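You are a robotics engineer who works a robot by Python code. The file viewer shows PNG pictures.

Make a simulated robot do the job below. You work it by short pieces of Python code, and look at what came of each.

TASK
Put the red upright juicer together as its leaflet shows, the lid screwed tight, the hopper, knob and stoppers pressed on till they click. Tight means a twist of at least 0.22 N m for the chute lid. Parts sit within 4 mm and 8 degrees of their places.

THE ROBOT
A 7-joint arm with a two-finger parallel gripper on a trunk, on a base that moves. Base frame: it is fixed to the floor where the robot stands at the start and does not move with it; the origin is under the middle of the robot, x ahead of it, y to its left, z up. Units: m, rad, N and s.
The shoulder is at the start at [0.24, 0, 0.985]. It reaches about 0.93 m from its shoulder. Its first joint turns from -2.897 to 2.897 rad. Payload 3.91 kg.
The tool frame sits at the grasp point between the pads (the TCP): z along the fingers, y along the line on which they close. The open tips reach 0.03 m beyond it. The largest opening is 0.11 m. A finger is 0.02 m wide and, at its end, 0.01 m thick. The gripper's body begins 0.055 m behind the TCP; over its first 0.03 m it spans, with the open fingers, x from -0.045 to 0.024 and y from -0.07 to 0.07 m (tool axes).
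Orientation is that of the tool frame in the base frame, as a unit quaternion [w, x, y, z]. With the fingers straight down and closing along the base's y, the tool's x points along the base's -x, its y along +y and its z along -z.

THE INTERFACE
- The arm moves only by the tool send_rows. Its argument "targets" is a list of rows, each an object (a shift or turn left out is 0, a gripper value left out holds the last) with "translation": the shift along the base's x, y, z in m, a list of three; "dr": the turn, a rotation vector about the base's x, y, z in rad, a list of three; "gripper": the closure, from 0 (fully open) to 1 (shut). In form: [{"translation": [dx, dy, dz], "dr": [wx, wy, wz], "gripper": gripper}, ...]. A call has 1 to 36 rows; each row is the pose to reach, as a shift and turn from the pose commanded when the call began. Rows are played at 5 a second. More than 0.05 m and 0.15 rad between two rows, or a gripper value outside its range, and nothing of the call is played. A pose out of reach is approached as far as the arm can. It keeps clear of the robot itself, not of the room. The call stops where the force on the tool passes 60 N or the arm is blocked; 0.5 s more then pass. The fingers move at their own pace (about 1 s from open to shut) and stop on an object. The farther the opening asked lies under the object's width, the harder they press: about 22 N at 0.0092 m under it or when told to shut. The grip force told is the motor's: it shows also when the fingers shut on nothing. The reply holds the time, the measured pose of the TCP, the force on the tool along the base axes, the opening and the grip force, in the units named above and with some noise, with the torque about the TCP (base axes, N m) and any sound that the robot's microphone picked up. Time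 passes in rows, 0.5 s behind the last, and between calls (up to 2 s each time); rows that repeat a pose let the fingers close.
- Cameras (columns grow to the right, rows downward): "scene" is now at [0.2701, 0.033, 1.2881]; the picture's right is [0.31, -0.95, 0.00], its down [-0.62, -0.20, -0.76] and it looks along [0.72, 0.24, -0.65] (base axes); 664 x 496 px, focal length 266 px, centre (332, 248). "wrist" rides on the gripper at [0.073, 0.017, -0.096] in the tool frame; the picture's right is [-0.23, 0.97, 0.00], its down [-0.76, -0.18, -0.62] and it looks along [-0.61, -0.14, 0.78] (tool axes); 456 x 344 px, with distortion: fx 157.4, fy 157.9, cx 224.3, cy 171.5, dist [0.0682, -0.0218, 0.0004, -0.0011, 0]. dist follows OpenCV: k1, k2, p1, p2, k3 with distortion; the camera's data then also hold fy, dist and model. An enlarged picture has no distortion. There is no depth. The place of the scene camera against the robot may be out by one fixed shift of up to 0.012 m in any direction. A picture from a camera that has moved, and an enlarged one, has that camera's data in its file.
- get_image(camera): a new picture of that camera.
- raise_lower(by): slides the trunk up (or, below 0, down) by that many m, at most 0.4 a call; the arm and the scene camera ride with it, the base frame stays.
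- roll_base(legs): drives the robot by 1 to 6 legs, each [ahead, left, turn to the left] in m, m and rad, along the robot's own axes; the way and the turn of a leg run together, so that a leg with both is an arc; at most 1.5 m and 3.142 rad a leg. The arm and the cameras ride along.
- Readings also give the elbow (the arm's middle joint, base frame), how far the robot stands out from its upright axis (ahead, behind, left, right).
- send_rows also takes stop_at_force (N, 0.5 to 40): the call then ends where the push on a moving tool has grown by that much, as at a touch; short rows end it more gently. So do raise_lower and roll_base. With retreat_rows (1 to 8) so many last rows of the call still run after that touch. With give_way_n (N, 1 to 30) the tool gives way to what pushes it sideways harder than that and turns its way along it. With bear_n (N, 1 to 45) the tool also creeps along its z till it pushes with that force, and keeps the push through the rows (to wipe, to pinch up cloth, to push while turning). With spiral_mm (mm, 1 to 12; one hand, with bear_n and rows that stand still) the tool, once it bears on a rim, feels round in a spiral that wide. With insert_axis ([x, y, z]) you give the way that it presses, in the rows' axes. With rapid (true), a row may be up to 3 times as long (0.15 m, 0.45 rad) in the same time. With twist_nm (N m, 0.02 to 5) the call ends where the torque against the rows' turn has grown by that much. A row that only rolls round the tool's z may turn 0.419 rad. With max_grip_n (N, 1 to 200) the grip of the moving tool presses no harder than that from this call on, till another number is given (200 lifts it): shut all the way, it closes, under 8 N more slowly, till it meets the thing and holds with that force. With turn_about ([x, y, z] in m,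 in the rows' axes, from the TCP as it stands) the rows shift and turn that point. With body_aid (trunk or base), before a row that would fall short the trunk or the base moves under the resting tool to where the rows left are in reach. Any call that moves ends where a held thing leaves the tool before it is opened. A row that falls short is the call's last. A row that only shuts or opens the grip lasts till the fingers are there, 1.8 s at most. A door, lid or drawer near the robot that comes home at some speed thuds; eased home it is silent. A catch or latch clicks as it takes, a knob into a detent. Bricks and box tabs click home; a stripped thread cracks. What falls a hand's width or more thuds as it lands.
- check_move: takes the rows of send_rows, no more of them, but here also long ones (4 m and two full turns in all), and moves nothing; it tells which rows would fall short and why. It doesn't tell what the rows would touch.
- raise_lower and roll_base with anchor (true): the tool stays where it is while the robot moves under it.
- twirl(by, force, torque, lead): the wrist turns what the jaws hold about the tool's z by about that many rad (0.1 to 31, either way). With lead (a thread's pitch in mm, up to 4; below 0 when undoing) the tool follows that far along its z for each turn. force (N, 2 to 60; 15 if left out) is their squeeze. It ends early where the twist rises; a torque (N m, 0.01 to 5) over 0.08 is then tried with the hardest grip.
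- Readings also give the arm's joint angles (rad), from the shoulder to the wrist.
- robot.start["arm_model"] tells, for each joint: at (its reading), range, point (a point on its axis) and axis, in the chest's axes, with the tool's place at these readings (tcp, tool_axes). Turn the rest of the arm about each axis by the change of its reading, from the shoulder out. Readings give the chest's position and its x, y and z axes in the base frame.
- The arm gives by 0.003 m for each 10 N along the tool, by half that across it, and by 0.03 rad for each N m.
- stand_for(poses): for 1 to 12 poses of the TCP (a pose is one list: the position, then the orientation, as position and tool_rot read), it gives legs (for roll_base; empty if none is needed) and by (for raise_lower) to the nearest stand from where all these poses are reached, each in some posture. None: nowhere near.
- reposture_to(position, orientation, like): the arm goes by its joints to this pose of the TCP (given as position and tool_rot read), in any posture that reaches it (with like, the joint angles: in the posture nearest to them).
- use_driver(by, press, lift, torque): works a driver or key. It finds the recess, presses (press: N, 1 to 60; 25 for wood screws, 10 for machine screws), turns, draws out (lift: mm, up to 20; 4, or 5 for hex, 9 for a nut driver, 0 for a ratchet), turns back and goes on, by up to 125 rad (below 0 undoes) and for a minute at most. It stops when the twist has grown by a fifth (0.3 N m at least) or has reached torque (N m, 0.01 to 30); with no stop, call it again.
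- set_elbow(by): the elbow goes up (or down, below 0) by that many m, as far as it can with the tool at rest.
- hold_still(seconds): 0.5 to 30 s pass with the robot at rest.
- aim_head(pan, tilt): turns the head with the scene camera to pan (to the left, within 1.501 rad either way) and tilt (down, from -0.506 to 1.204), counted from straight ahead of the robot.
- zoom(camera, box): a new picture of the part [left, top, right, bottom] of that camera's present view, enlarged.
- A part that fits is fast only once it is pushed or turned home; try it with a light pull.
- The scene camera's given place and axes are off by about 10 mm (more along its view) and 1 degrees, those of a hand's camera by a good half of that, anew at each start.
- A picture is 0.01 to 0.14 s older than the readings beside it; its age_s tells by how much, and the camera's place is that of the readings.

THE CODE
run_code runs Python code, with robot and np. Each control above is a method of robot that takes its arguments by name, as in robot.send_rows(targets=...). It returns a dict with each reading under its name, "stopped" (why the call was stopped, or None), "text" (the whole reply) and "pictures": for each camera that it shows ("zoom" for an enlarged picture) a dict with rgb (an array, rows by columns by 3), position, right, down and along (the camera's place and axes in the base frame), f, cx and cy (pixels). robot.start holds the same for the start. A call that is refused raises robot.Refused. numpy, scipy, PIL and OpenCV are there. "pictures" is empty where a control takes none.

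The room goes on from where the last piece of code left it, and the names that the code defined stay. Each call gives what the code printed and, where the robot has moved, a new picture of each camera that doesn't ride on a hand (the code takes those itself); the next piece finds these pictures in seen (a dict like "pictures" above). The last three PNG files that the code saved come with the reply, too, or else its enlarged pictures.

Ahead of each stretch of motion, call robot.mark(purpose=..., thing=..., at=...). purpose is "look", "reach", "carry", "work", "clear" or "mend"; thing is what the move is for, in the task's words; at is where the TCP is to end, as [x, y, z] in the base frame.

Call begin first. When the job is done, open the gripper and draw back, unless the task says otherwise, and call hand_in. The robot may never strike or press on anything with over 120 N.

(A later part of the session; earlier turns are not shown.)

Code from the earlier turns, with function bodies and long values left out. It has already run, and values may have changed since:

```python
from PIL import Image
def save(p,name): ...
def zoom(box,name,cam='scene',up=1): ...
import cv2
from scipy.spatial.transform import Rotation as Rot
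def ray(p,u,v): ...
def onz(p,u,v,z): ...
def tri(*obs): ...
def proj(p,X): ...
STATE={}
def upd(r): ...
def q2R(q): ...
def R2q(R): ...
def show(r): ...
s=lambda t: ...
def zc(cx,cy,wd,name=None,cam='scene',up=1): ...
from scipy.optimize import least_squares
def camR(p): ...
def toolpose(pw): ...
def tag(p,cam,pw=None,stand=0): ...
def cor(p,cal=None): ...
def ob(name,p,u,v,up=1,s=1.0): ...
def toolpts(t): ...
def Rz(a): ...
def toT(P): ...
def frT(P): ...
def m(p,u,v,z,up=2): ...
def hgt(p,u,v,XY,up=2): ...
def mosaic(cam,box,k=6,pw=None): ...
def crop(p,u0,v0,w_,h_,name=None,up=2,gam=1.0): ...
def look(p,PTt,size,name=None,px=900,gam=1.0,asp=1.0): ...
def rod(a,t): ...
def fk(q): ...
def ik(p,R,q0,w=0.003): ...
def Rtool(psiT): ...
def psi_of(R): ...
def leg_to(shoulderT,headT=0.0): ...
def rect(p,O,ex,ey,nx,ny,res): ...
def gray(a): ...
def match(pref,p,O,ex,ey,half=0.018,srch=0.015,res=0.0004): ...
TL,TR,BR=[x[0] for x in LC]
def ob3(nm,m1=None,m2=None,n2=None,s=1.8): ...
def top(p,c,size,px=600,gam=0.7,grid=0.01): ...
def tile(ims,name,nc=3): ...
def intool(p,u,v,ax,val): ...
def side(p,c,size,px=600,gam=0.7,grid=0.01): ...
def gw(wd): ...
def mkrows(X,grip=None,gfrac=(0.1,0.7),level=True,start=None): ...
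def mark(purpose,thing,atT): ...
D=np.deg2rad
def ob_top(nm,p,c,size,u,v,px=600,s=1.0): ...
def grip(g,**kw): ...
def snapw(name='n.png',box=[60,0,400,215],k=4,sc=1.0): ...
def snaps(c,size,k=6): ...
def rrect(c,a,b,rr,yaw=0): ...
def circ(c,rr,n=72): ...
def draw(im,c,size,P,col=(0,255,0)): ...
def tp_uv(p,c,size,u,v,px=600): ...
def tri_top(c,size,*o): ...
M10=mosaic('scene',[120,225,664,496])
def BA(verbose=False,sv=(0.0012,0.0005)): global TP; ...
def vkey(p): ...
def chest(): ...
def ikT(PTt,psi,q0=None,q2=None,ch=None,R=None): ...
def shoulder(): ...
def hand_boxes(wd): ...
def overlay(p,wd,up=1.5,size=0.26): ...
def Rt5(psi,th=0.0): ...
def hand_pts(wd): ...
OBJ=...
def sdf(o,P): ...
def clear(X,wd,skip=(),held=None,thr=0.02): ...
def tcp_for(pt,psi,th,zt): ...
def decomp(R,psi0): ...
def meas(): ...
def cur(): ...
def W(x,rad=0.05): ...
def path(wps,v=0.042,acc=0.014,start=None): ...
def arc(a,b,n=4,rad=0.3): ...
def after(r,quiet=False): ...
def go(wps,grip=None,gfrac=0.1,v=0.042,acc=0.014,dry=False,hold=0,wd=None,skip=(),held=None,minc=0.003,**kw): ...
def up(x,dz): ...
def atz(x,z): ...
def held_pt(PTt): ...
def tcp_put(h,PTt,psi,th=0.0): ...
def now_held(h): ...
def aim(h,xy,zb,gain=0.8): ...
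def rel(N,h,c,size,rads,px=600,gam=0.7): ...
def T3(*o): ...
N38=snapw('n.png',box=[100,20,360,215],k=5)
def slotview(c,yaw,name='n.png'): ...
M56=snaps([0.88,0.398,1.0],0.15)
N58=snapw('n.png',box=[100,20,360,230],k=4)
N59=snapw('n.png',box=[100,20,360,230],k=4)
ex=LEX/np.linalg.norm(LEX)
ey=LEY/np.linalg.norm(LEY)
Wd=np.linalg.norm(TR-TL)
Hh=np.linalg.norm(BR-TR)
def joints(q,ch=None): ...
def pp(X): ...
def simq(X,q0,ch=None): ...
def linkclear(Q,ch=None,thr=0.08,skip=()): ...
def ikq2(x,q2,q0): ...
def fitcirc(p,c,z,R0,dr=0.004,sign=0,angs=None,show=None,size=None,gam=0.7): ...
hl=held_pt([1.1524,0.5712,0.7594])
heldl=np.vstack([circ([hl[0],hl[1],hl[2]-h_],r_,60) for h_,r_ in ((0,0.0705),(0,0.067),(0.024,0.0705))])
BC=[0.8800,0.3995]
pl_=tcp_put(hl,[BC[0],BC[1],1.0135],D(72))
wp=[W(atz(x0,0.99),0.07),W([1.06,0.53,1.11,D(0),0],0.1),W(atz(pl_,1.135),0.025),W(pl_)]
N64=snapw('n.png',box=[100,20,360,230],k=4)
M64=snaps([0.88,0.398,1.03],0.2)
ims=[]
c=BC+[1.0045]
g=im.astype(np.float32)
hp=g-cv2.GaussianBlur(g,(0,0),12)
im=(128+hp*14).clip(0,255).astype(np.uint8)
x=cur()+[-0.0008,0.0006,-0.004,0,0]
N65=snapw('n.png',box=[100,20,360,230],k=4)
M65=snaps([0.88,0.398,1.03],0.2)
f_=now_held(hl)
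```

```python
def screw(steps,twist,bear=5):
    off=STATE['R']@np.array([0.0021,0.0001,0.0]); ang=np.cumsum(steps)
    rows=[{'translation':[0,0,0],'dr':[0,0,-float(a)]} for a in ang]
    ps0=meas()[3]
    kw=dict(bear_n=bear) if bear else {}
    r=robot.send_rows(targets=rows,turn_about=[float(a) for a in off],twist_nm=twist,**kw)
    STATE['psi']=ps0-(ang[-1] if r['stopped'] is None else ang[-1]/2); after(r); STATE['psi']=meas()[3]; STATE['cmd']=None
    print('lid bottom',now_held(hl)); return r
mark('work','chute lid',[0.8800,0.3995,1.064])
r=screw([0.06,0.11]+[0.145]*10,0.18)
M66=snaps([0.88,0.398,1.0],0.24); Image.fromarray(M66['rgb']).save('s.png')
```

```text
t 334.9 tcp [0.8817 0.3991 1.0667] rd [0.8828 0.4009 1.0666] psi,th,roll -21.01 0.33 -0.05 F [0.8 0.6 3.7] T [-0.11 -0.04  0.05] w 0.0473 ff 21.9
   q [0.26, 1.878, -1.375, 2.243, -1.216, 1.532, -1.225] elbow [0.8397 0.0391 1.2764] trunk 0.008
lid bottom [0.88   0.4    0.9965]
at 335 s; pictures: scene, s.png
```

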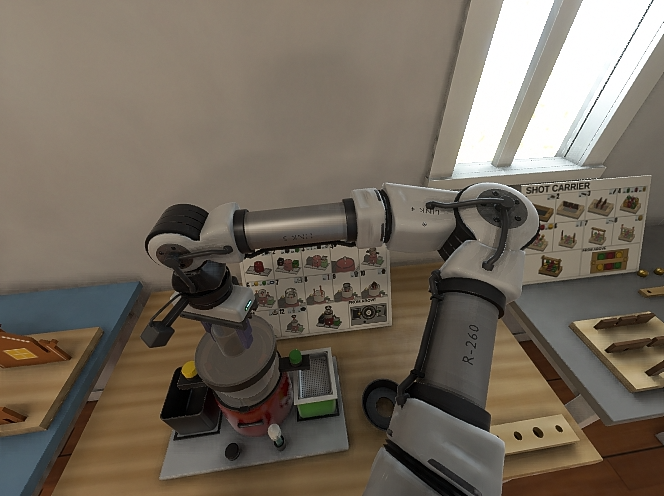

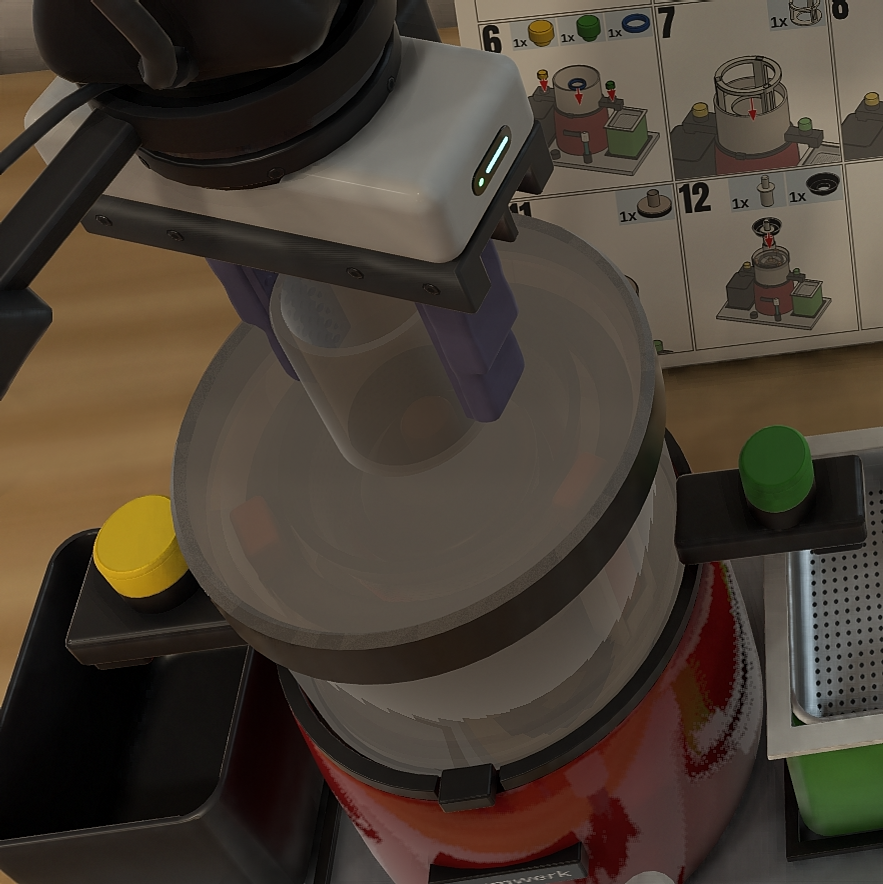

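```python
r=screw([0.08]+[0.145]*13+[0.12,0.11]+[0.095]*20,0.15)
M67=snaps([0.88,0.398,1.0],0.24); Image.fromarray(M67['rgb']).save('s.png')
```

```text
t 337.6 tcp [0.8803 0.3986 1.0648] rd [0.8798 0.3984 1.0657] psi,th,roll -97.83 0.17 -0.05 F [-0.6  4.1  0.8] T [ 0.09  0.05 -0.32] w 0.0473 ff 22.6
   q [0.298, 2.082, -1.463, 2.25, -1.1, 1.339, 0.033] elbow [0.813  0.0514 1.3365] trunk 0.008
   >> stopped in row 12: the torque grew by the amount asked; the commanded pose is now the measured one
lid bottom [0.8809 0.4006 0.9946]
at 338 s; pictures: scene, s.png
```

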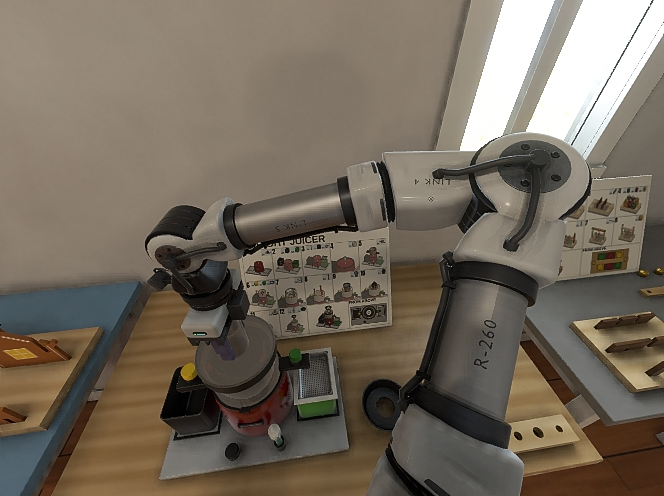

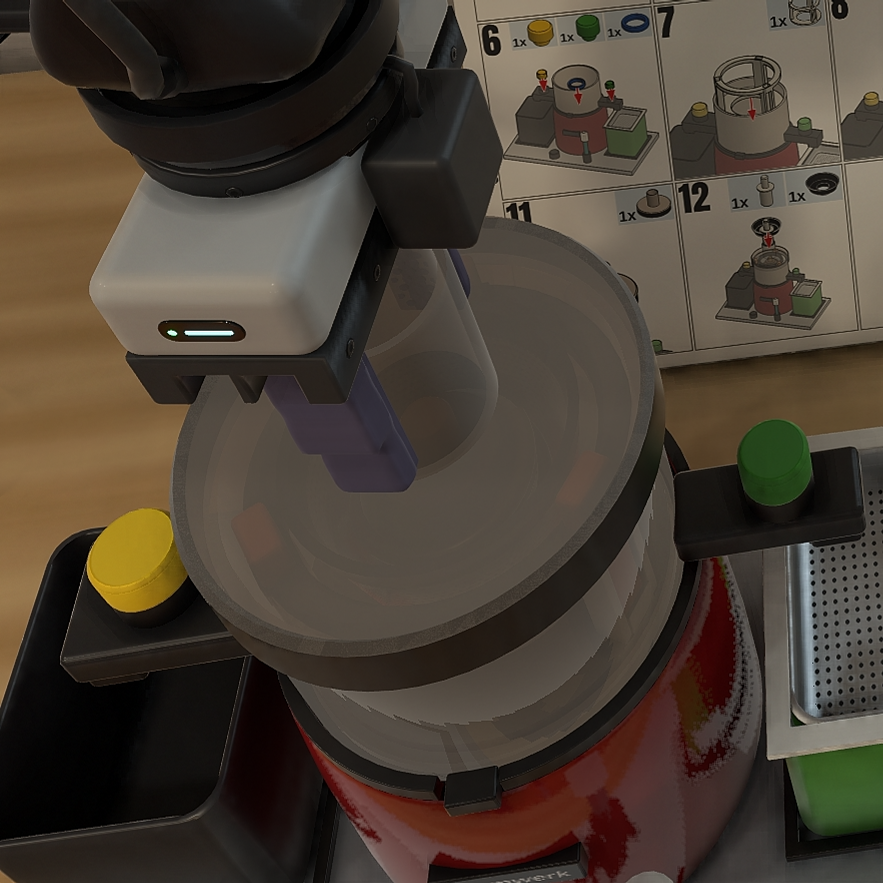

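```python
print(r['text'])
r=screw([0.012]*20,0.65)
print(r['text'])
M68=snaps([0.88,0.398,1.0],0.24); Image.fromarray(M68['rgb']).save('s.png')
```

```text
t: 337.6
position: [0.779, 0.571, 1.0657]
tool_rot: [0.001, 0.682, 0.731, -0.001]
force: [-1.4, 3.9, 0.8]
wrist_torque: [0.08, 0.07, -0.32]
width: 0.0473
finger_force: 22.6
joint angles: [0.298, 2.082, -1.463, 2.25, -1.1, 1.339, 0.033]
elbow: [0.785, 0.2176, 1.3365]
joints allow a turn about the tool's z of: [2.967, -3.142]
trunk travel left (down, up): [-0.675, 0.008]
robot x, y, heading: [0.2664, 0.4066, -0.244]
stands out: [0.624, 0.34, 0.385, 0.34]
chest position: [0.4027, 0.3736, 1.1594]
chest axes: [[0.9693, -0.246, 0.0002], [0.246, 0.9693, -0.0001], [-0.0002, 0.0002, 1.0]]
head pan, tilt: [0.319, 0.705]
stopped in row 12: the torque grew by the amount asked; the commanded pose is now the measured one
t 342.2 tcp [0.8799 0.3983 1.0639] rd [0.879  0.3976 1.0647] psi,th,roll -109.86 0.20 -0.03 F [ 1.3 -1.9  3.2] T [-0.03  0.07  0.37] w 0.0473 ff 21.7
   q [0.302, 2.121, -1.48, 2.25, -1.077, 1.306, 0.223] elbow [0.8051 0.0518 1.3492] trunk 0.008
lid bottom [0.8809 0.4002 0.9937]
t: 342.2
position: [0.7783, 0.57, 1.0647]
tool_rot: [0.001, 0.754, 0.657, -0.002]
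force: [1.7, -1.6, 3.2]
wrist_torque: [-0.04, 0.06, 0.37]
width: 0.0473
finger_force: 21.7
joint angles: [0.302, 2.121, -1.48, 2.25, -1.077, 1.306, 0.223]
elbow: [0.7772, 0.2164, 1.3492]
joints allow a turn about the tool's z of: [2.793, -3.316]
trunk travel left (down, up): [-0.675, 0.008]
robot x, y, heading: [0.2664, 0.4066, -0.244]
stands out: [0.617, 0.34, 0.386, 0.34]
chest position: [0.4028, 0.3732, 1.1595]
chest axes: [[0.9692, -0.2461, 0.0], [0.2461, 0.9692, 0.0001], [-0.0001, -0.0001, 1.0]]
head pan, tilt: [0.319, 0.705]
at 342 s; pictures: scene, s.png
```

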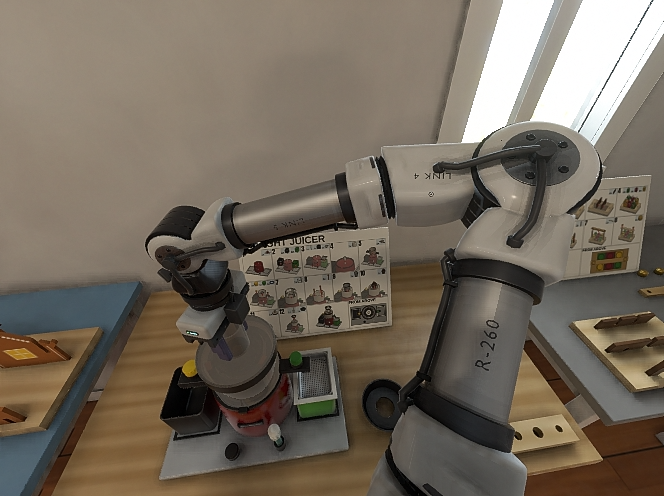

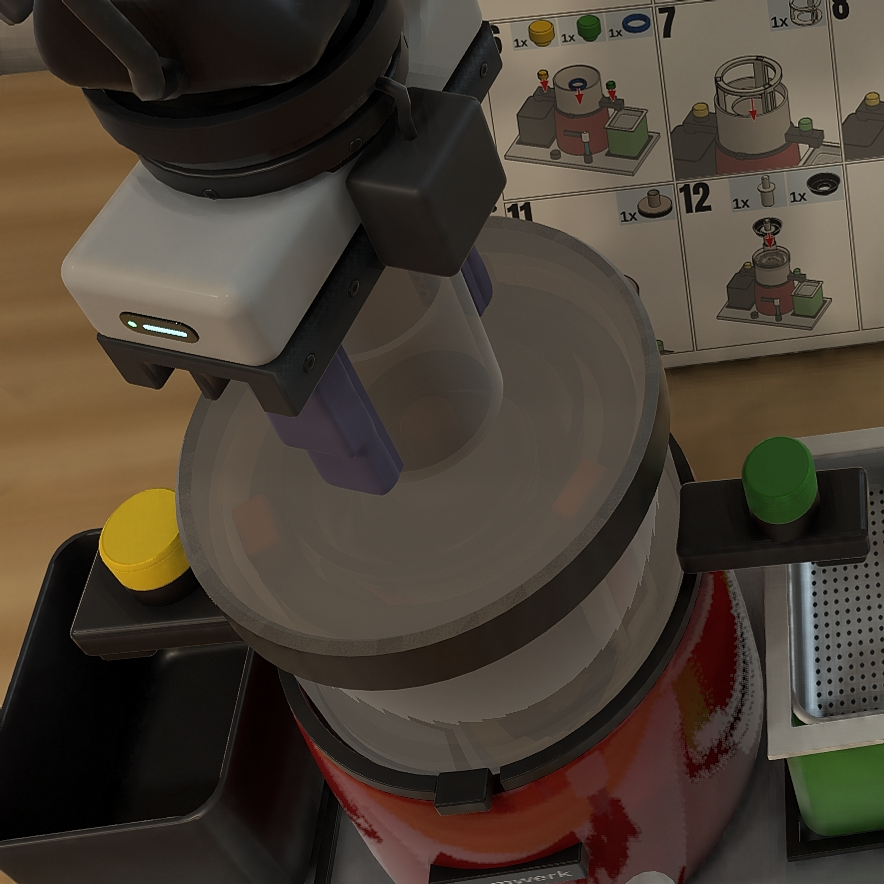

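```python
N68=snapw(None,box=[200,0,456,215],k=6)
cF=TL+ex*Wd*0.4+ey*Hh*0.68+ex*(975-750)*0.00024+ey*(600-450)*0.00024
ims=[]
for p_ in (N38,N68,M10):
    im=rect(p_,cF,ex,ey,600,1000,0.000075); ims.append((255*(im/255.)**0.7).astype(np.uint8))
tile(ims,'leaf.png',3)
```

```text
at 342 s; pictures: leaf.png
```

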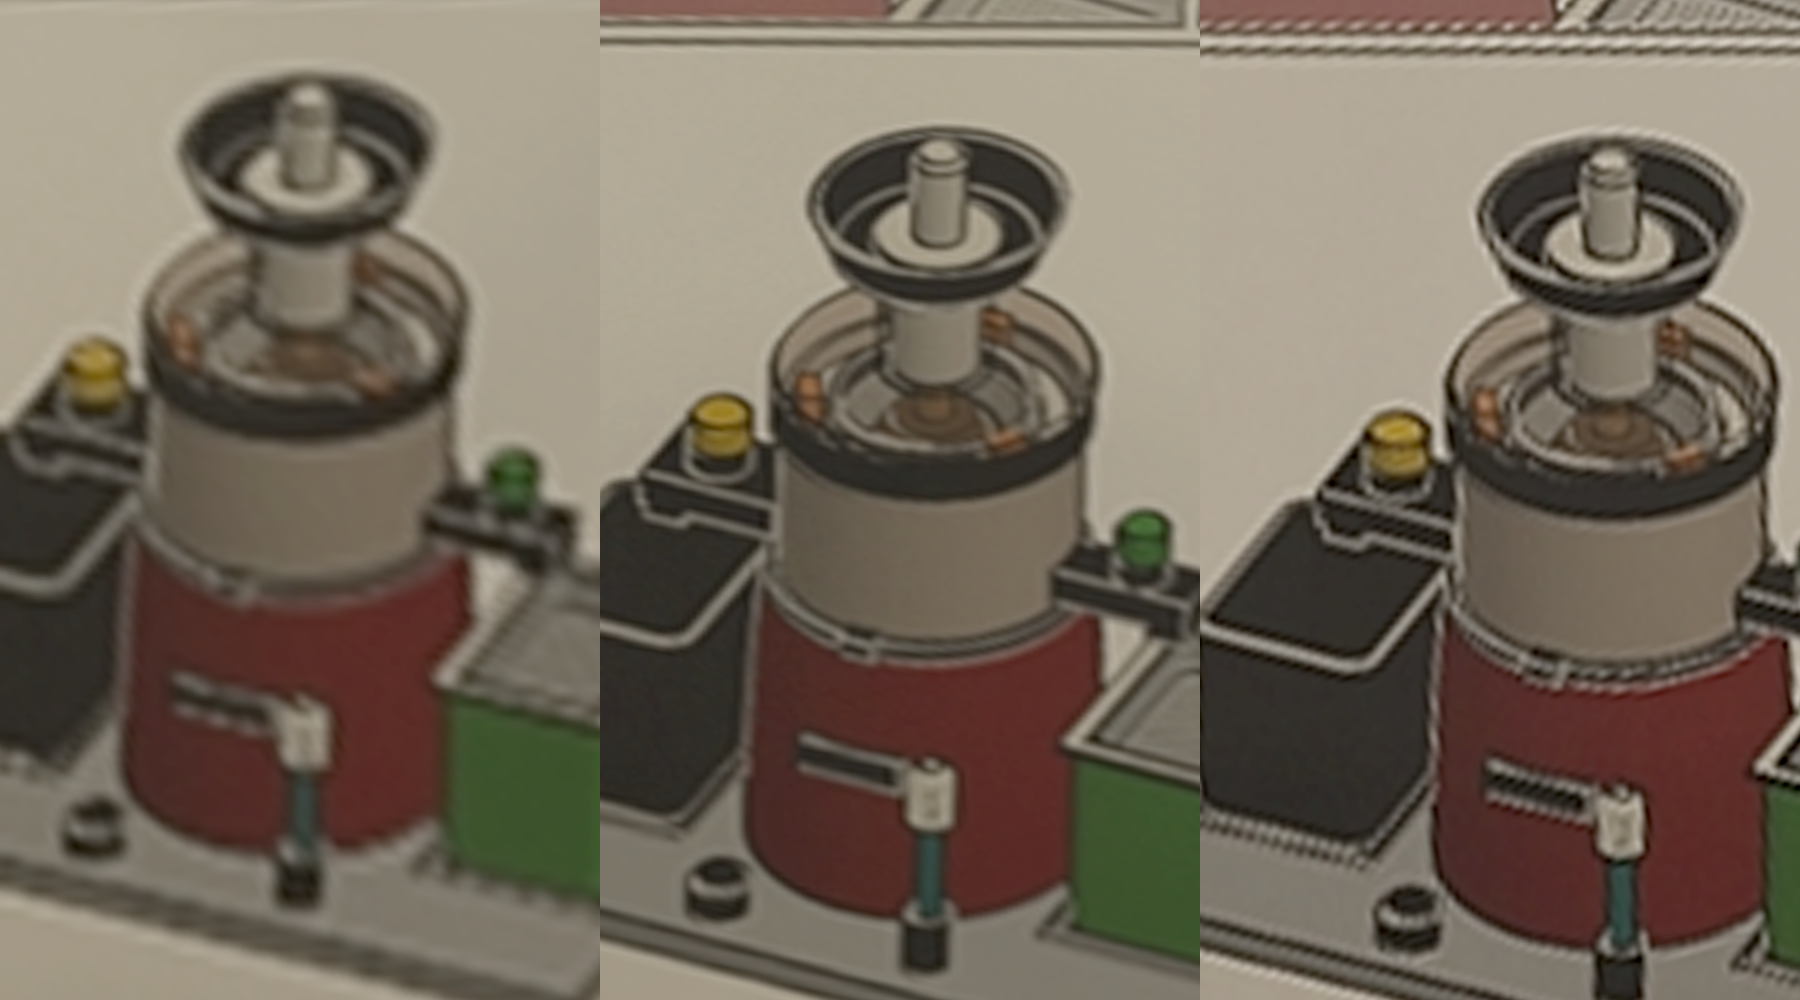

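```python
cF2=cF+ey*0.002-ex*0.002
PAN=rect(N68,cF2,ex,ey,1500,1400,0.00006); PAN=(255*(PAN/255.)**0.7).astype(np.uint8)
im=PAN.copy()
for k in range(0,1500,100):
    cv2.line(im,(k,0),(k,12),(0,0,255),1); cv2.putText(im,str(k),(k+2,24),0,0.45,(0,0,255),1); cv2.line(im,(0,k),(12,k),(0,0,255),1); cv2.putText(im,str(k),(14,k+5),0,0.45,(0,0,255),1)
Image.fromarray(im).save('leaf.png')
```

```text
at 342 s; pictures: leaf.png
```

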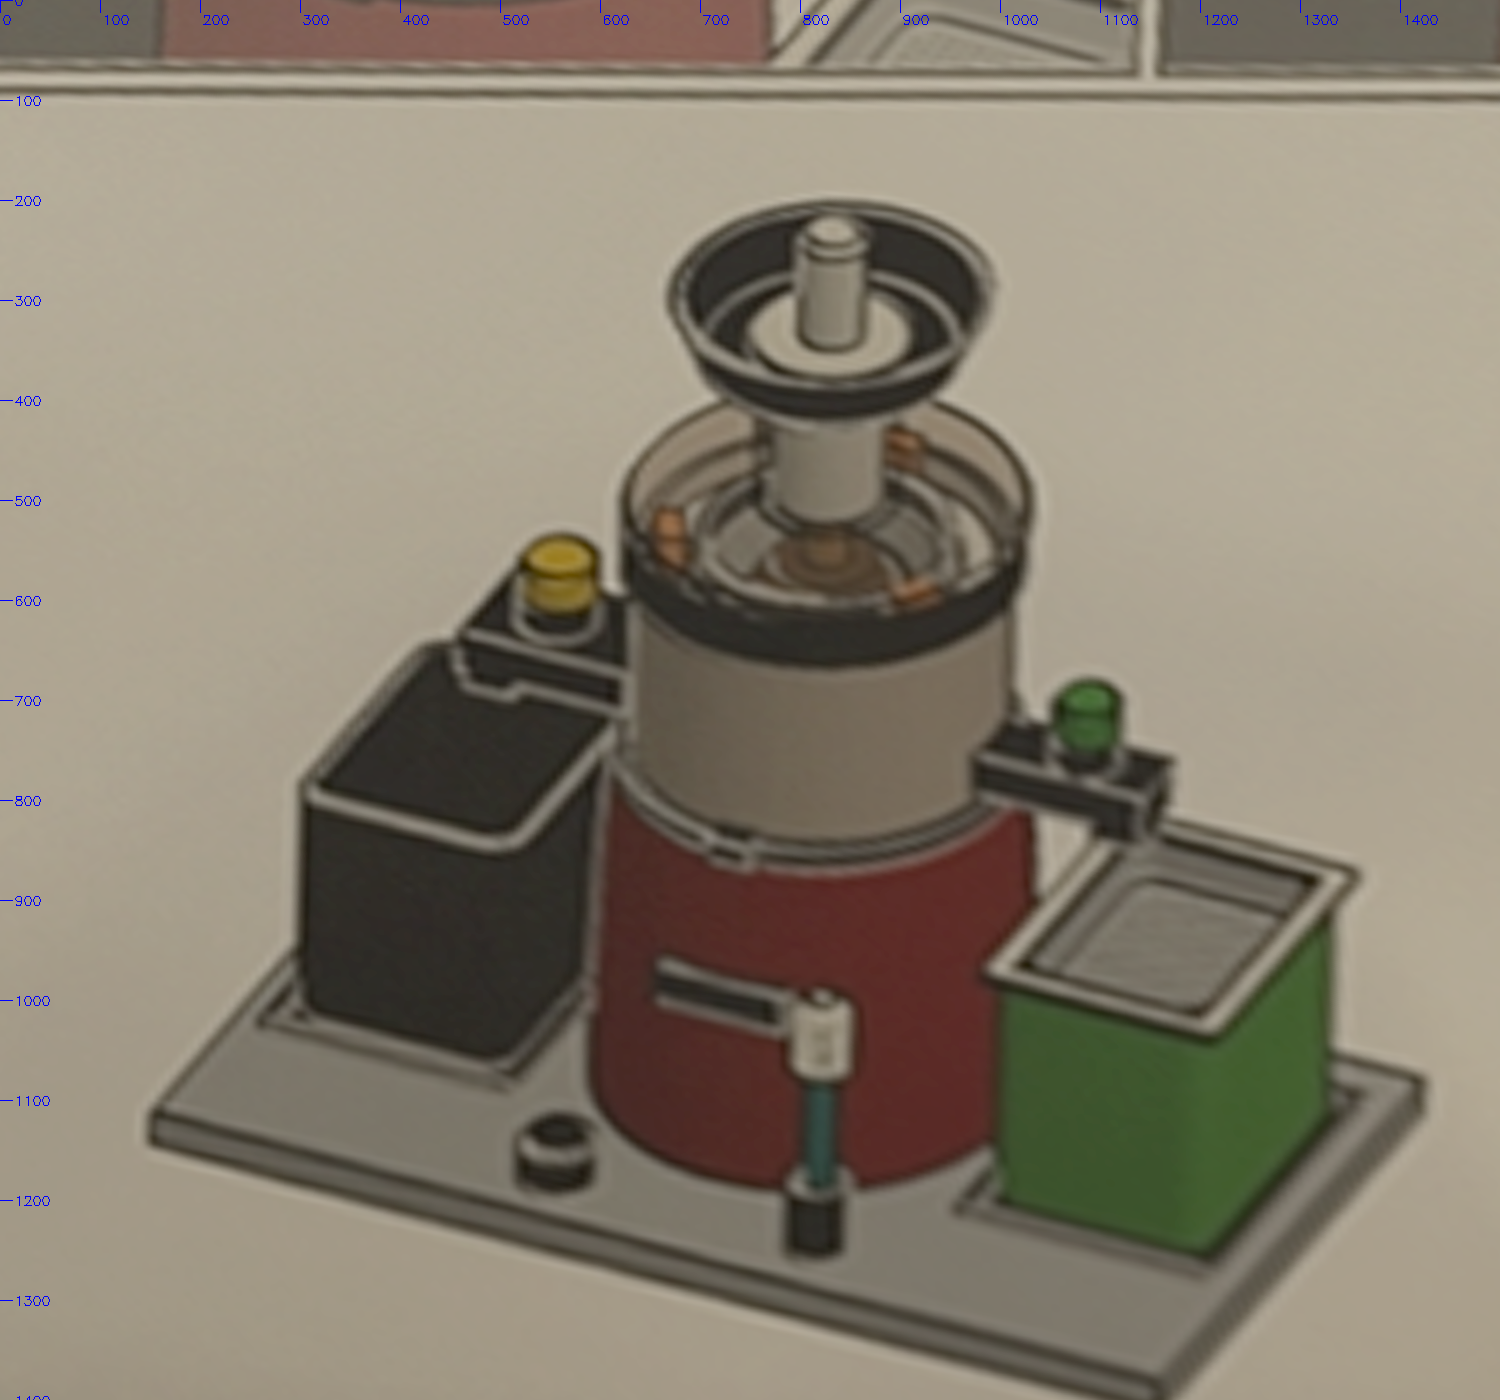

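```python
P3=np.array([[0.755,0.595,0.773],[0.755,0.205,0.773],[0.961,0.205,0.773],[0.755,0.595,0.7594],[0.8798,0.501,0.965],[0.8798,0.297,0.965],[0.7805,0.4503,0.791],[0.7805,0.350,0.883],
 [0.823,0.3105,0.876],[0.823,0.2205,0.876],[0.937,0.2205,0.876],[0.853,0.4465,1.0095],[0.9345,0.3995,1.0095],[0.853,0.3525,1.0095],[0.88,0.3995,1.0142]])
P2=np.array([[150,1112],[1165,1382],[1426,1078],[150,1142],[561,555],[1090,698],[556,1131],[823,1000],[984,968],[1215,1036],[1361,873],[669,523],[902,437],[915,590],[825,531]],float)
def prj(x,P):
    R=Rot.from_rotvec(x[:3]).as_matrix(); Q=(P-[0.88,0.4,0.93])@R.T; w_=1+Q[:,2]*x[3]
    u=Q[:,0]/w_; v=Q[:,1]/w_
    return np.stack([x[4]*u+x[8]*v+x[6],x[5]*v+x[7]],1)/(1+x[9]*u+x[10]*v)[:,None]
az,el=D(25),D(35); al=np.array([np.cos(az)*np.cos(el),np.sin(az)*np.cos(el),-np.sin(el)]); ri=np.array([np.sin(az),-np.cos(az),0]); dn=np.cross(al,ri)
x0_=np.r_[Rot.from_matrix(np.array([ri,dn,al])).as_rotvec(),0.3,2850,2850,820,730,0,0,0]
s=least_squares(lambda x:np.r_[(prj(x,P3)-P2).ravel(),x[9]*30,x[10]*30],x0_,loss='soft_l1',f_scale=3); print(np.round(s.x,3)); print(np.round(s.fun[:-2].reshape(-1,2),1).tolist())
im=PAN.copy()
def dc(z,rr,col): cv2.polylines(im,[np.round(prj(s.x,circ([0.88,0.3995,z],rr))*16).astype(np.int32)],True,col,1,cv2.LINE_AA,4)
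dc(0.9937,0.0705,(0,255,0)); dc(1.0178,0.0705,(0,255,255)); dc(0.9175,0.0745,(255,255,0)); dc(1.0045,0.0657,(255,0,255)); dc(1.006,0.045,(255,0,0))
dc(1.0853,0.024,(0,255,0)); dc(1.105,0.055,(0,255,255))
Image.fromarray(cv2.resize(im[180:920,560:1100],None,fx=2,fy=2,interpolation=cv2.INTER_CUBIC)).save('leaf.png')
```

```text
[   1.914   -1.179    0.617    0.1   2951.553 2821.998  824.548  704.364
   -4.151    0.039    0.017]
[[-0.5, -0.9], [-1.0, 0.1], [-0.4, 0.7], [-0.1, 0.0], [0.2, -1.9], [3.6, -2.4], [4.3, 2.0], [-0.5, -7.3], [-2.6, 5.8], [0.8, 0.5], [0.4, -2.8], [-1.1, 3.1], [-2.7, 5.2], [-0.4, 2.1], [2.3, -21.7]]
at 342 s; pictures: leaf.png
```

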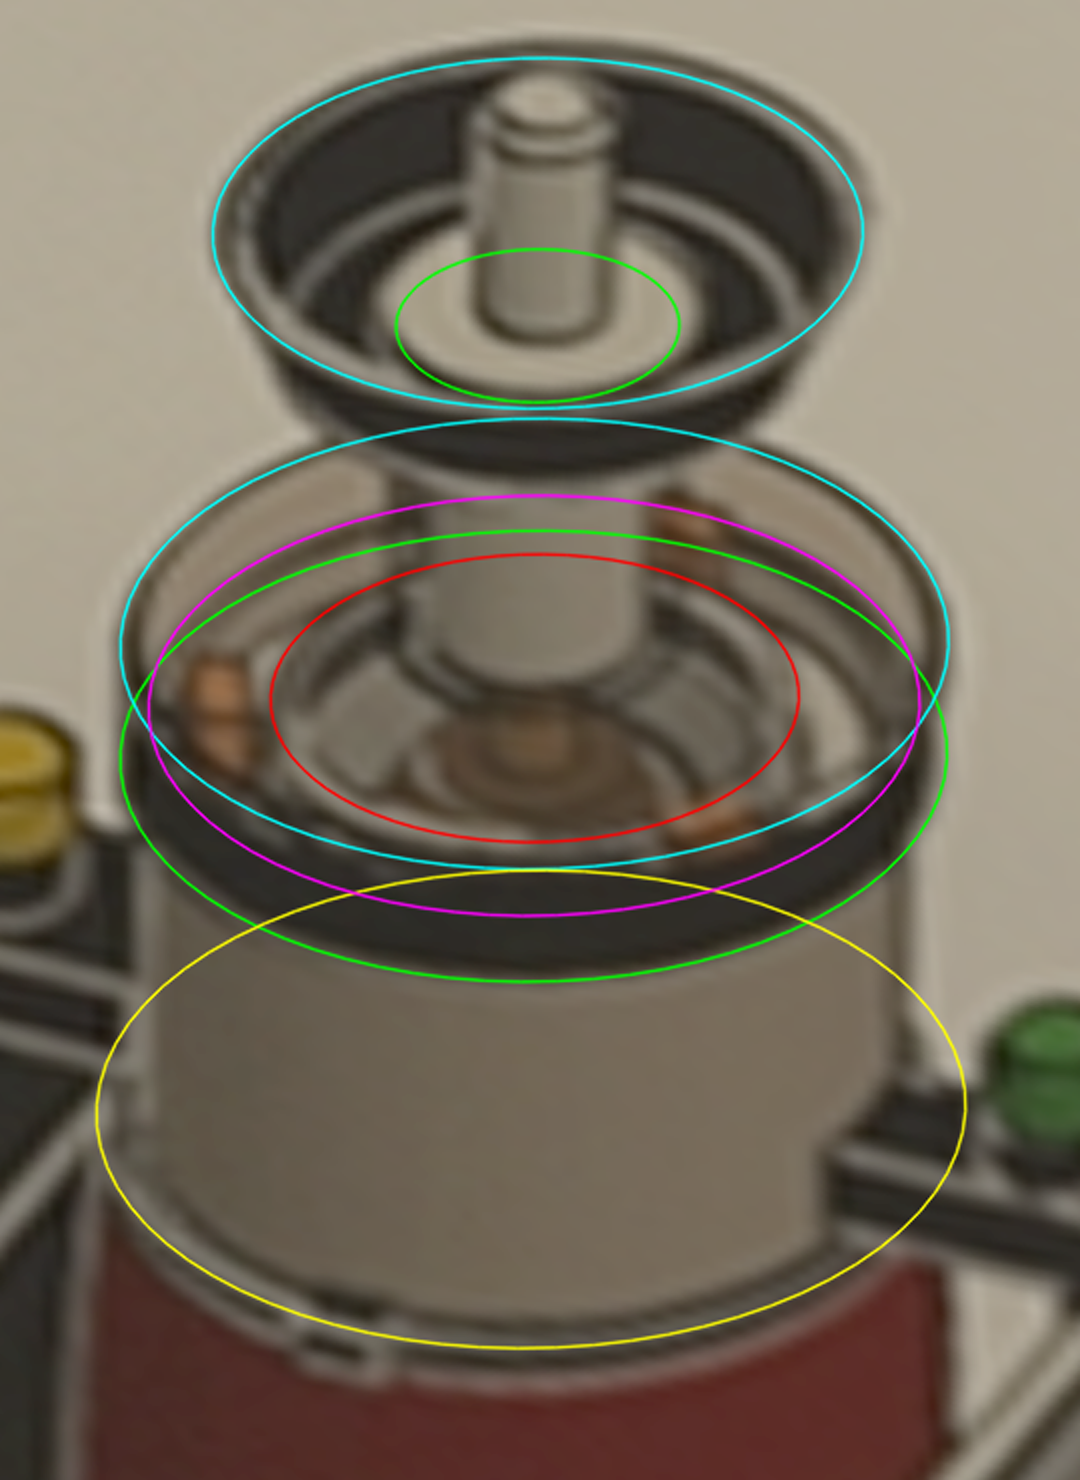

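```python
ims=[]
for p_ in (M64,M67,M68):
    ims+=rel(p_,None,[0.8798,0.501,0],0.05,[(0.965,[0.8798,0.501],[0.0145])],px=400)
    ims+=rel(p_,None,[0.8798,0.297,0],0.05,[(0.965,[0.8798,0.297],[0.012])],px=400)
    ims.append(top(p_,[0.808,0.3995,0.9175],0.05,px=400,grid=0.005))
tile(ims,'t.png',3)
```

```text
at 342 s; pictures: t.png
```

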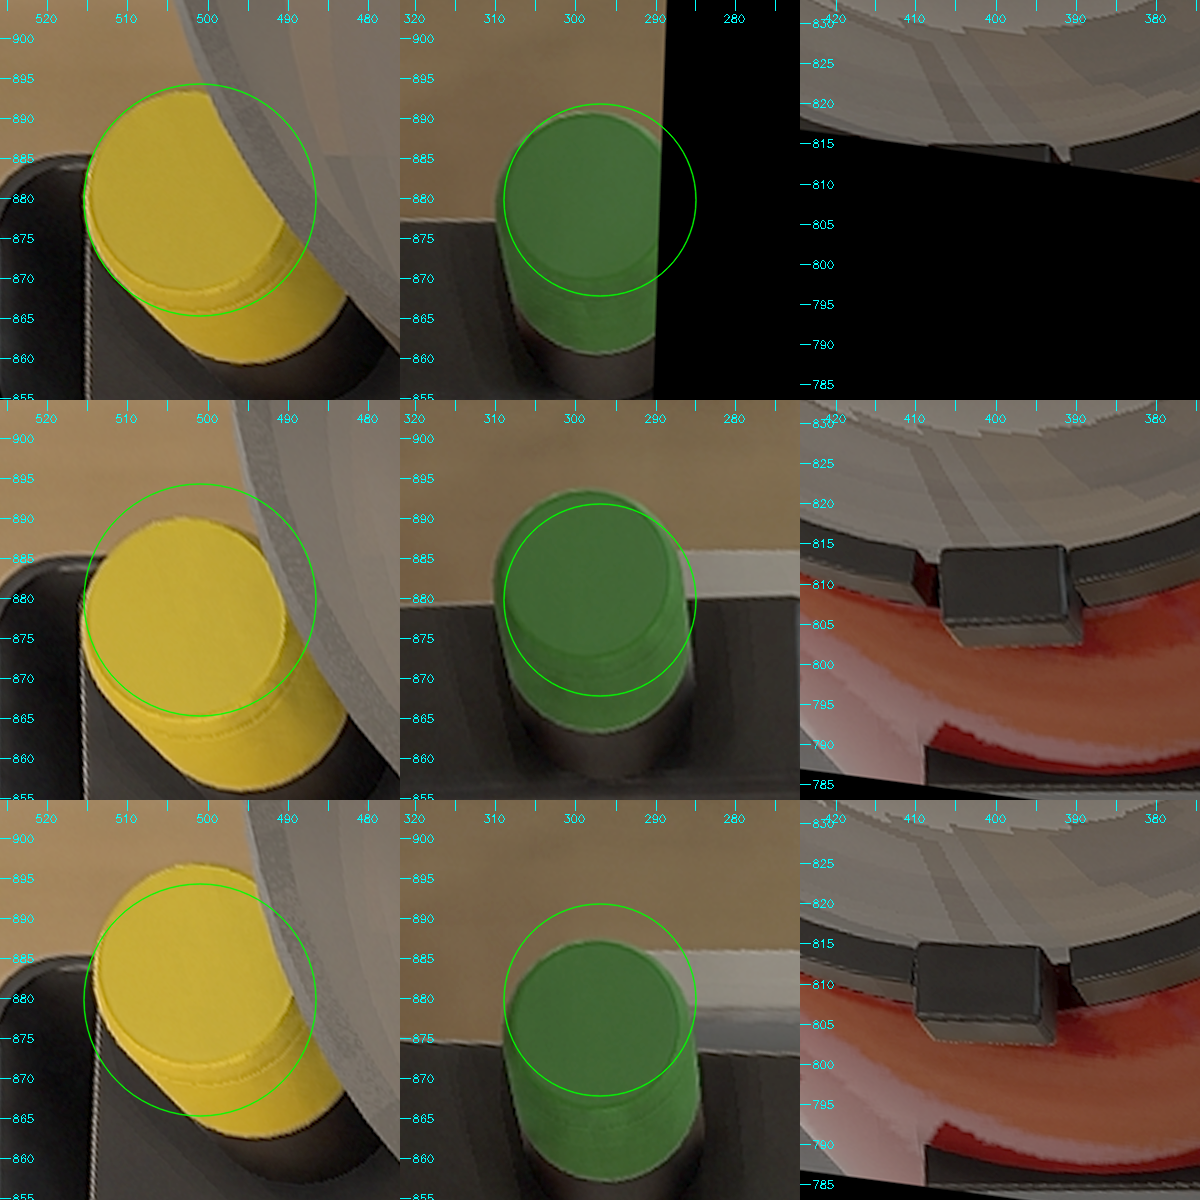

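```python
for i in range(3):
    g=robot.get_image(camera='wrist'); print({k:v for k,v in g.items() if k not in('pictures',)})
```

```text
{'stopped': None, 'text': 'taken', 'taken': ''}
{'stopped': None, 'text': 'taken', 'taken': ''}
{'stopped': None, 'text': 'taken', 'taken': ''}
at 342 s; pictures: none, as the robot has not moved
```

```python
Na=snapw(None,box=[130,20,320,140],k=6)
r=screw([0.012]*6,0.15,bear=3)
print(r['text'].split('\n')[3:5])
Nb=snapw(None,box=[130,20,320,140],k=6)
def enh(p):
    g=p['rgb'].astype(np.float32); return (128+(g-cv2.GaussianBlur(g,(0,0),15))*10).clip(0,255).astype(np.uint8)
tile([enh(Na),enh(Nb)],'t.png',1)
```

```text
t 343.2 tcp [0.8793 0.3978 1.0654] rd [0.879  0.3978 1.0647] psi,th,roll -110.48 0.33 -0.01 F [-0.7  1.3 -0.2] T [0.04 0.08 0.04] w 0.0473 ff 22.2
   q [0.302, 2.122, -1.48, 2.25, -1.075, 1.304, 0.234] elbow [0.807  0.0558 1.3487] trunk 0.008
   >> stopped in row 3: the torque grew by the amount asked; the commanded pose is now the measured one
lid bottom [0.8803 0.3995 0.9952]
['force: [-0.9, 1.1, -0.2]', 'wrist_torque: [0.02, 0.09, 0.04]']
at 343 s; pictures: scene, t.png
```

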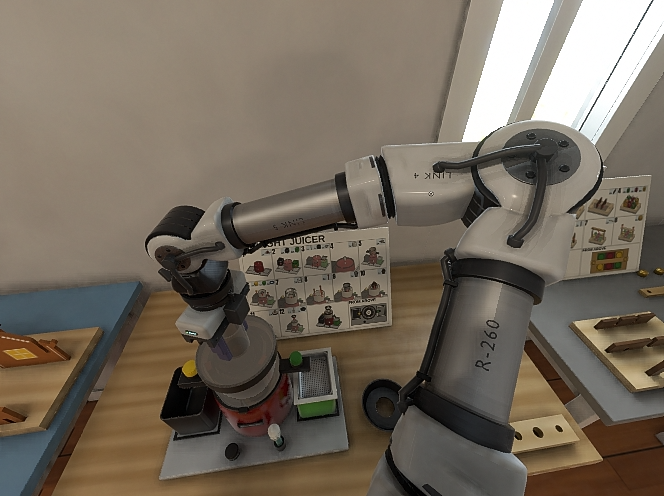

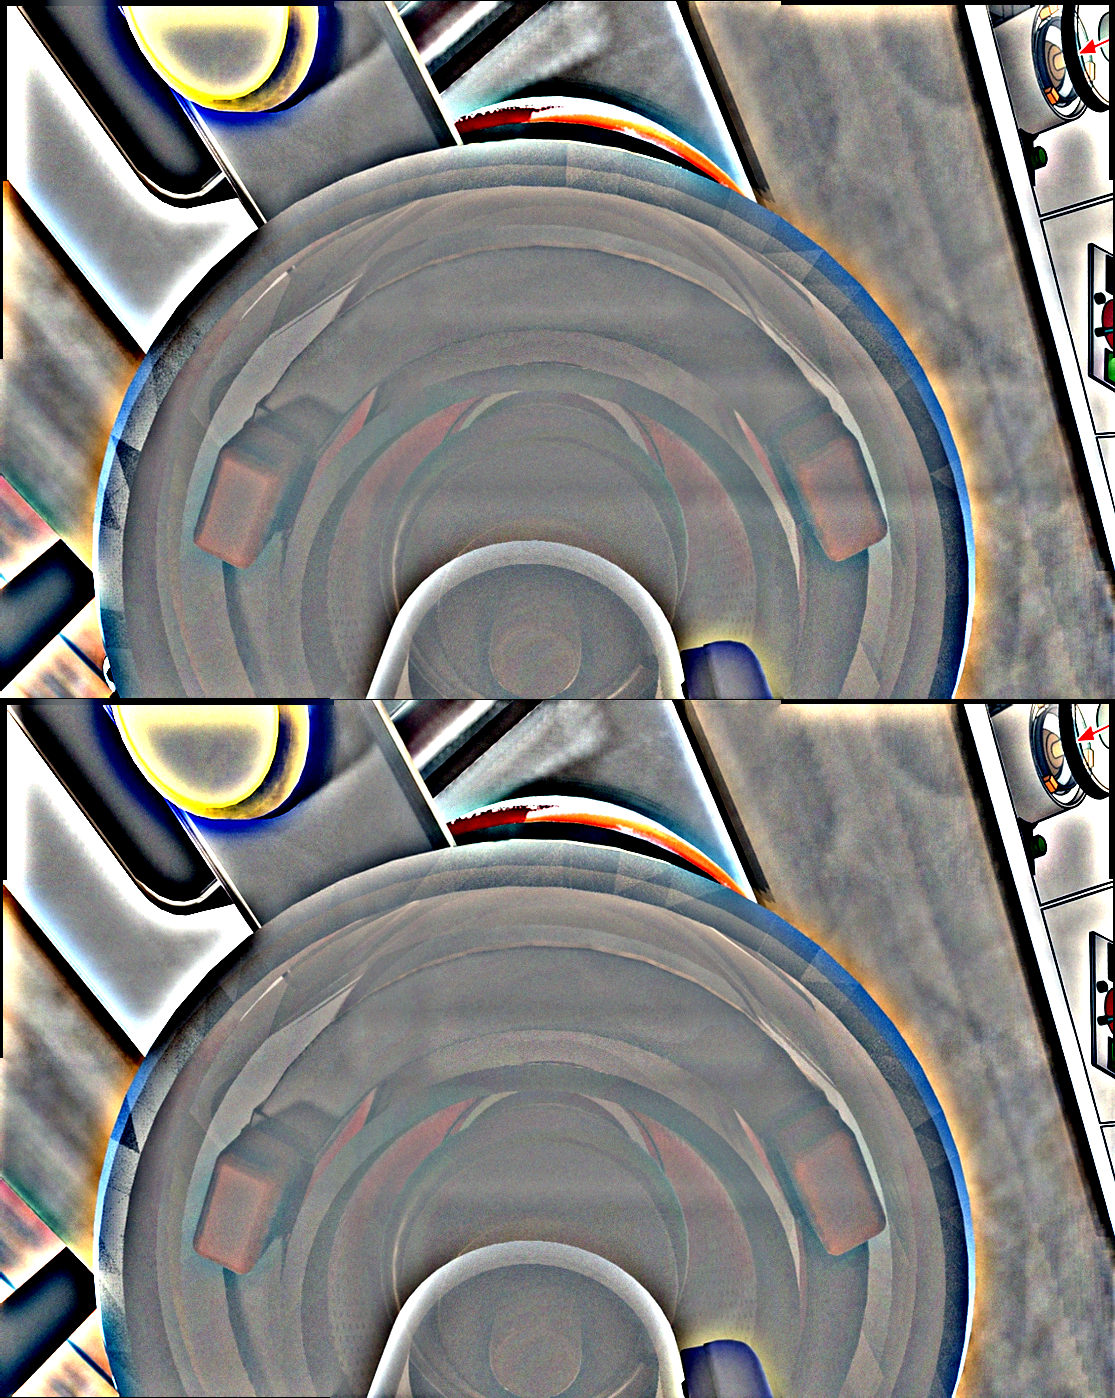

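```python
mark('clear','chute lid',up(cur(),0.07))
r=grip(gw(0.066))
OBJ['lid']=('cyl',0.8805,0.3995,0.0705,0.9937,1.018); OBJ['chute']=('cyl',0.8805,0.3995,0.0245,1.0,1.0855)
for k in ('w1','w2','w3','pin','auger','basket','cage','shaft'): OBJ.pop(k,None)
c=[0.83,0.112,0.78]
ims=[]
for nm in ['M1','M10','N51','N52']:
    p_=globals()[nm]
    im=look(p_,c,0.16,px=640,gam=0.5); im=np.array(im); cv2.putText(im,nm,(10,30),0,0.6,(255,255,255),1); ims.append(im)
tile(ims,'t.png',2)
```

```text
t 344.0 tcp [0.8793 0.3978 1.0654] rd [0.879  0.3977 1.0647] psi,th,roll -110.48 0.33 -0.02 F [-0.6 -0.2  0.1] T [-0.01  0.01  0.03] w 0.0665 ff 0.0
   q [0.302, 2.122, -1.48, 2.25, -1.075, 1.304, 0.234] elbow [0.807  0.0558 1.3487] trunk 0.008
   >> mean force: [0.06, 0.34, 0.06]
Traceback (most recent call last):
  File "code144", line 9, in <module>
    im=look(p_,c,0.16,px=640,gam=0.5); im=np.array(im); cv2.putText(im,nm,(10,30),0,0.6,(255,255,255),1); ims.append(im)
                                                        ~~~~~~~~~~~^^^^^^^^^^^^^^^^^^^^^^^^^^^^^^^^^^^^^
cv2.error: OpenCV(4.12.0) :-1: error: (-5:Bad argument) in function 'putText'
> Overload resolution failed:
>  - img data type = object is not supported
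>  - Expected Ptr<cv::UMat> for argument 'img'
at 344 s; pictures: scene
```

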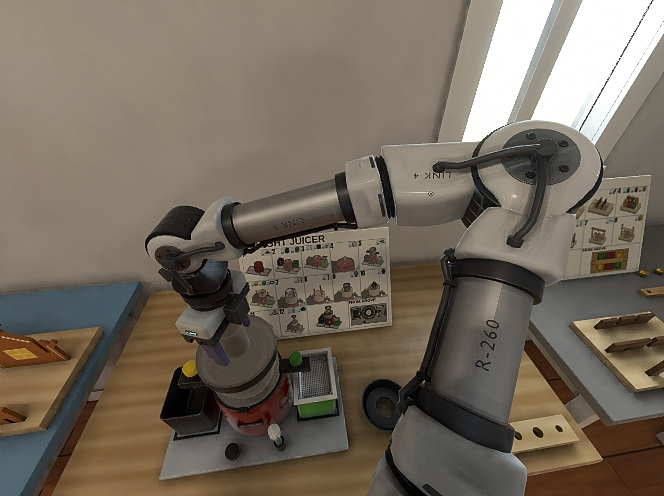

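```python
M69=snaps([0.83,0.112,0.78],0.16)
c=[0.83,0.112,0.78]
ims=[]
for nm in ['M1','M10','N51','M69']:
    p_=globals()[nm]
    im=look(p_,c,0.15,px=640,gam=1.0)['rgb']; im=(255*(cv2.resize(im,(660,660))/255.)**0.5).astype(np.uint8); cv2.putText(im,nm,(10,30),0,0.6,(255,255,255),1); ims.append(im)
tile(ims,'t.png',2)
```

```text
at 344 s; pictures: t.png
```

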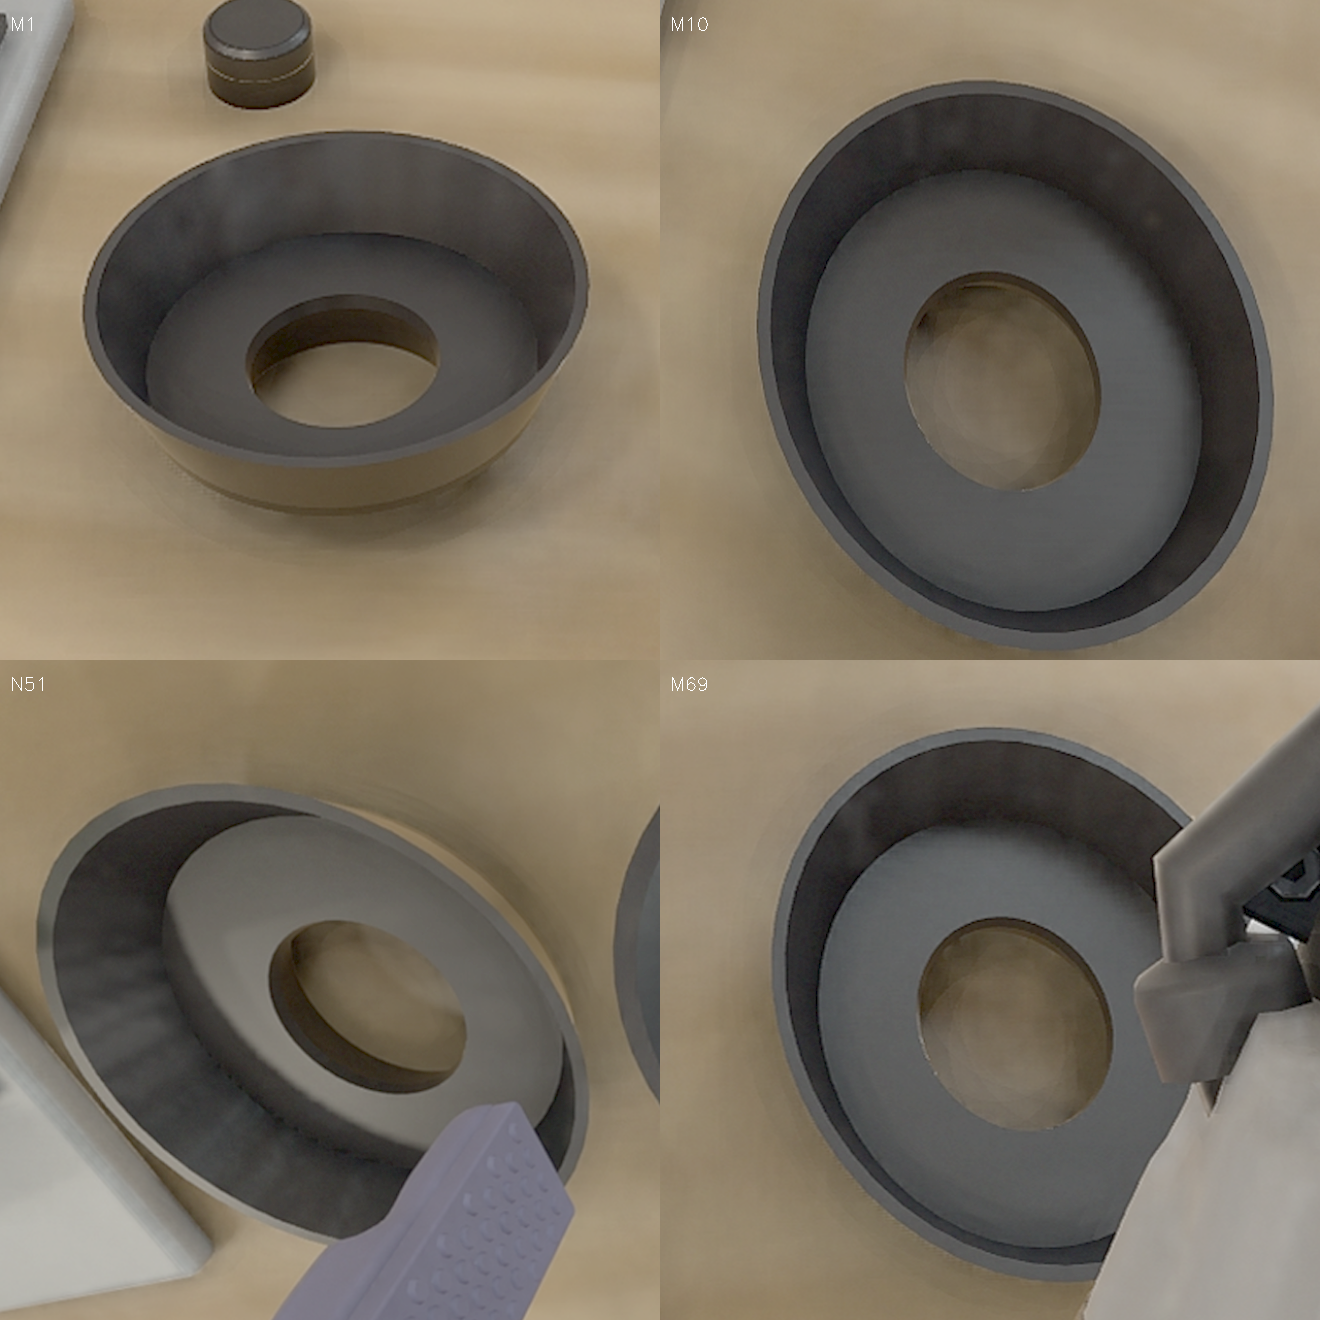

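```python
cH=[0.83,0.112]
ims=[]
for nm in ['M1','M10','N51']:
    p_=globals()[nm]
    for z_,R_ in ((0.795,0.055),(0.773,0.022),(0.773,0.044)):
        x,n1,n2=fitcirc(p_,cH,z_,R_,dr=0.007 if R_!=0.044 else 0.005,sign=2 if R_==0.055 else -2 if R_==0.022 else -1,show=ims,size=0.135,gam=0.5)
        d=np.array([x[0],x[1],z_])-toT(cor(p_)['position']); print(nm,z_,np.round(x,4),n1,n2,'shift/h',np.round(d[:2]/-d[2],3))
tile([cv2.resize(i,(470,470),interpolation=cv2.INTER_AREA) for i in ims],'t.png',3)
```

```text
M1 0.795 [0.8278 0.1092 0.0564] 120 120 shift/h [1.104 0.27 ]
M1 0.773 [0.8287 0.1095 0.0222] 74 118 shift/h [1.06  0.259]
M1 0.773 [0.8275 0.1095 0.0446] 43 111 shift/h [1.057 0.259]
M10 0.795 [0.8235 0.1073 0.0563] 90 113 shift/h [ 0.362 -0.04 ]
M10 0.773 [0.8237 0.1073 0.0221] 68 97 shift/h [ 0.35  -0.039]
M10 0.773 [0.8259 0.1107 0.0435] 18 104 shift/h [ 0.354 -0.034]
N51 0.795 [0.8227 0.1102 0.0556] 34 104 shift/h [-0.375  0.769]
N51 0.773 [0.8279 0.1118 0.0208] 13 107 shift/h [-0.317  0.702]
N51 0.773 [0.8267 0.1098 0.0431] 25 111 shift/h [-0.322  0.693]
at 344 s; pictures: t.png
```

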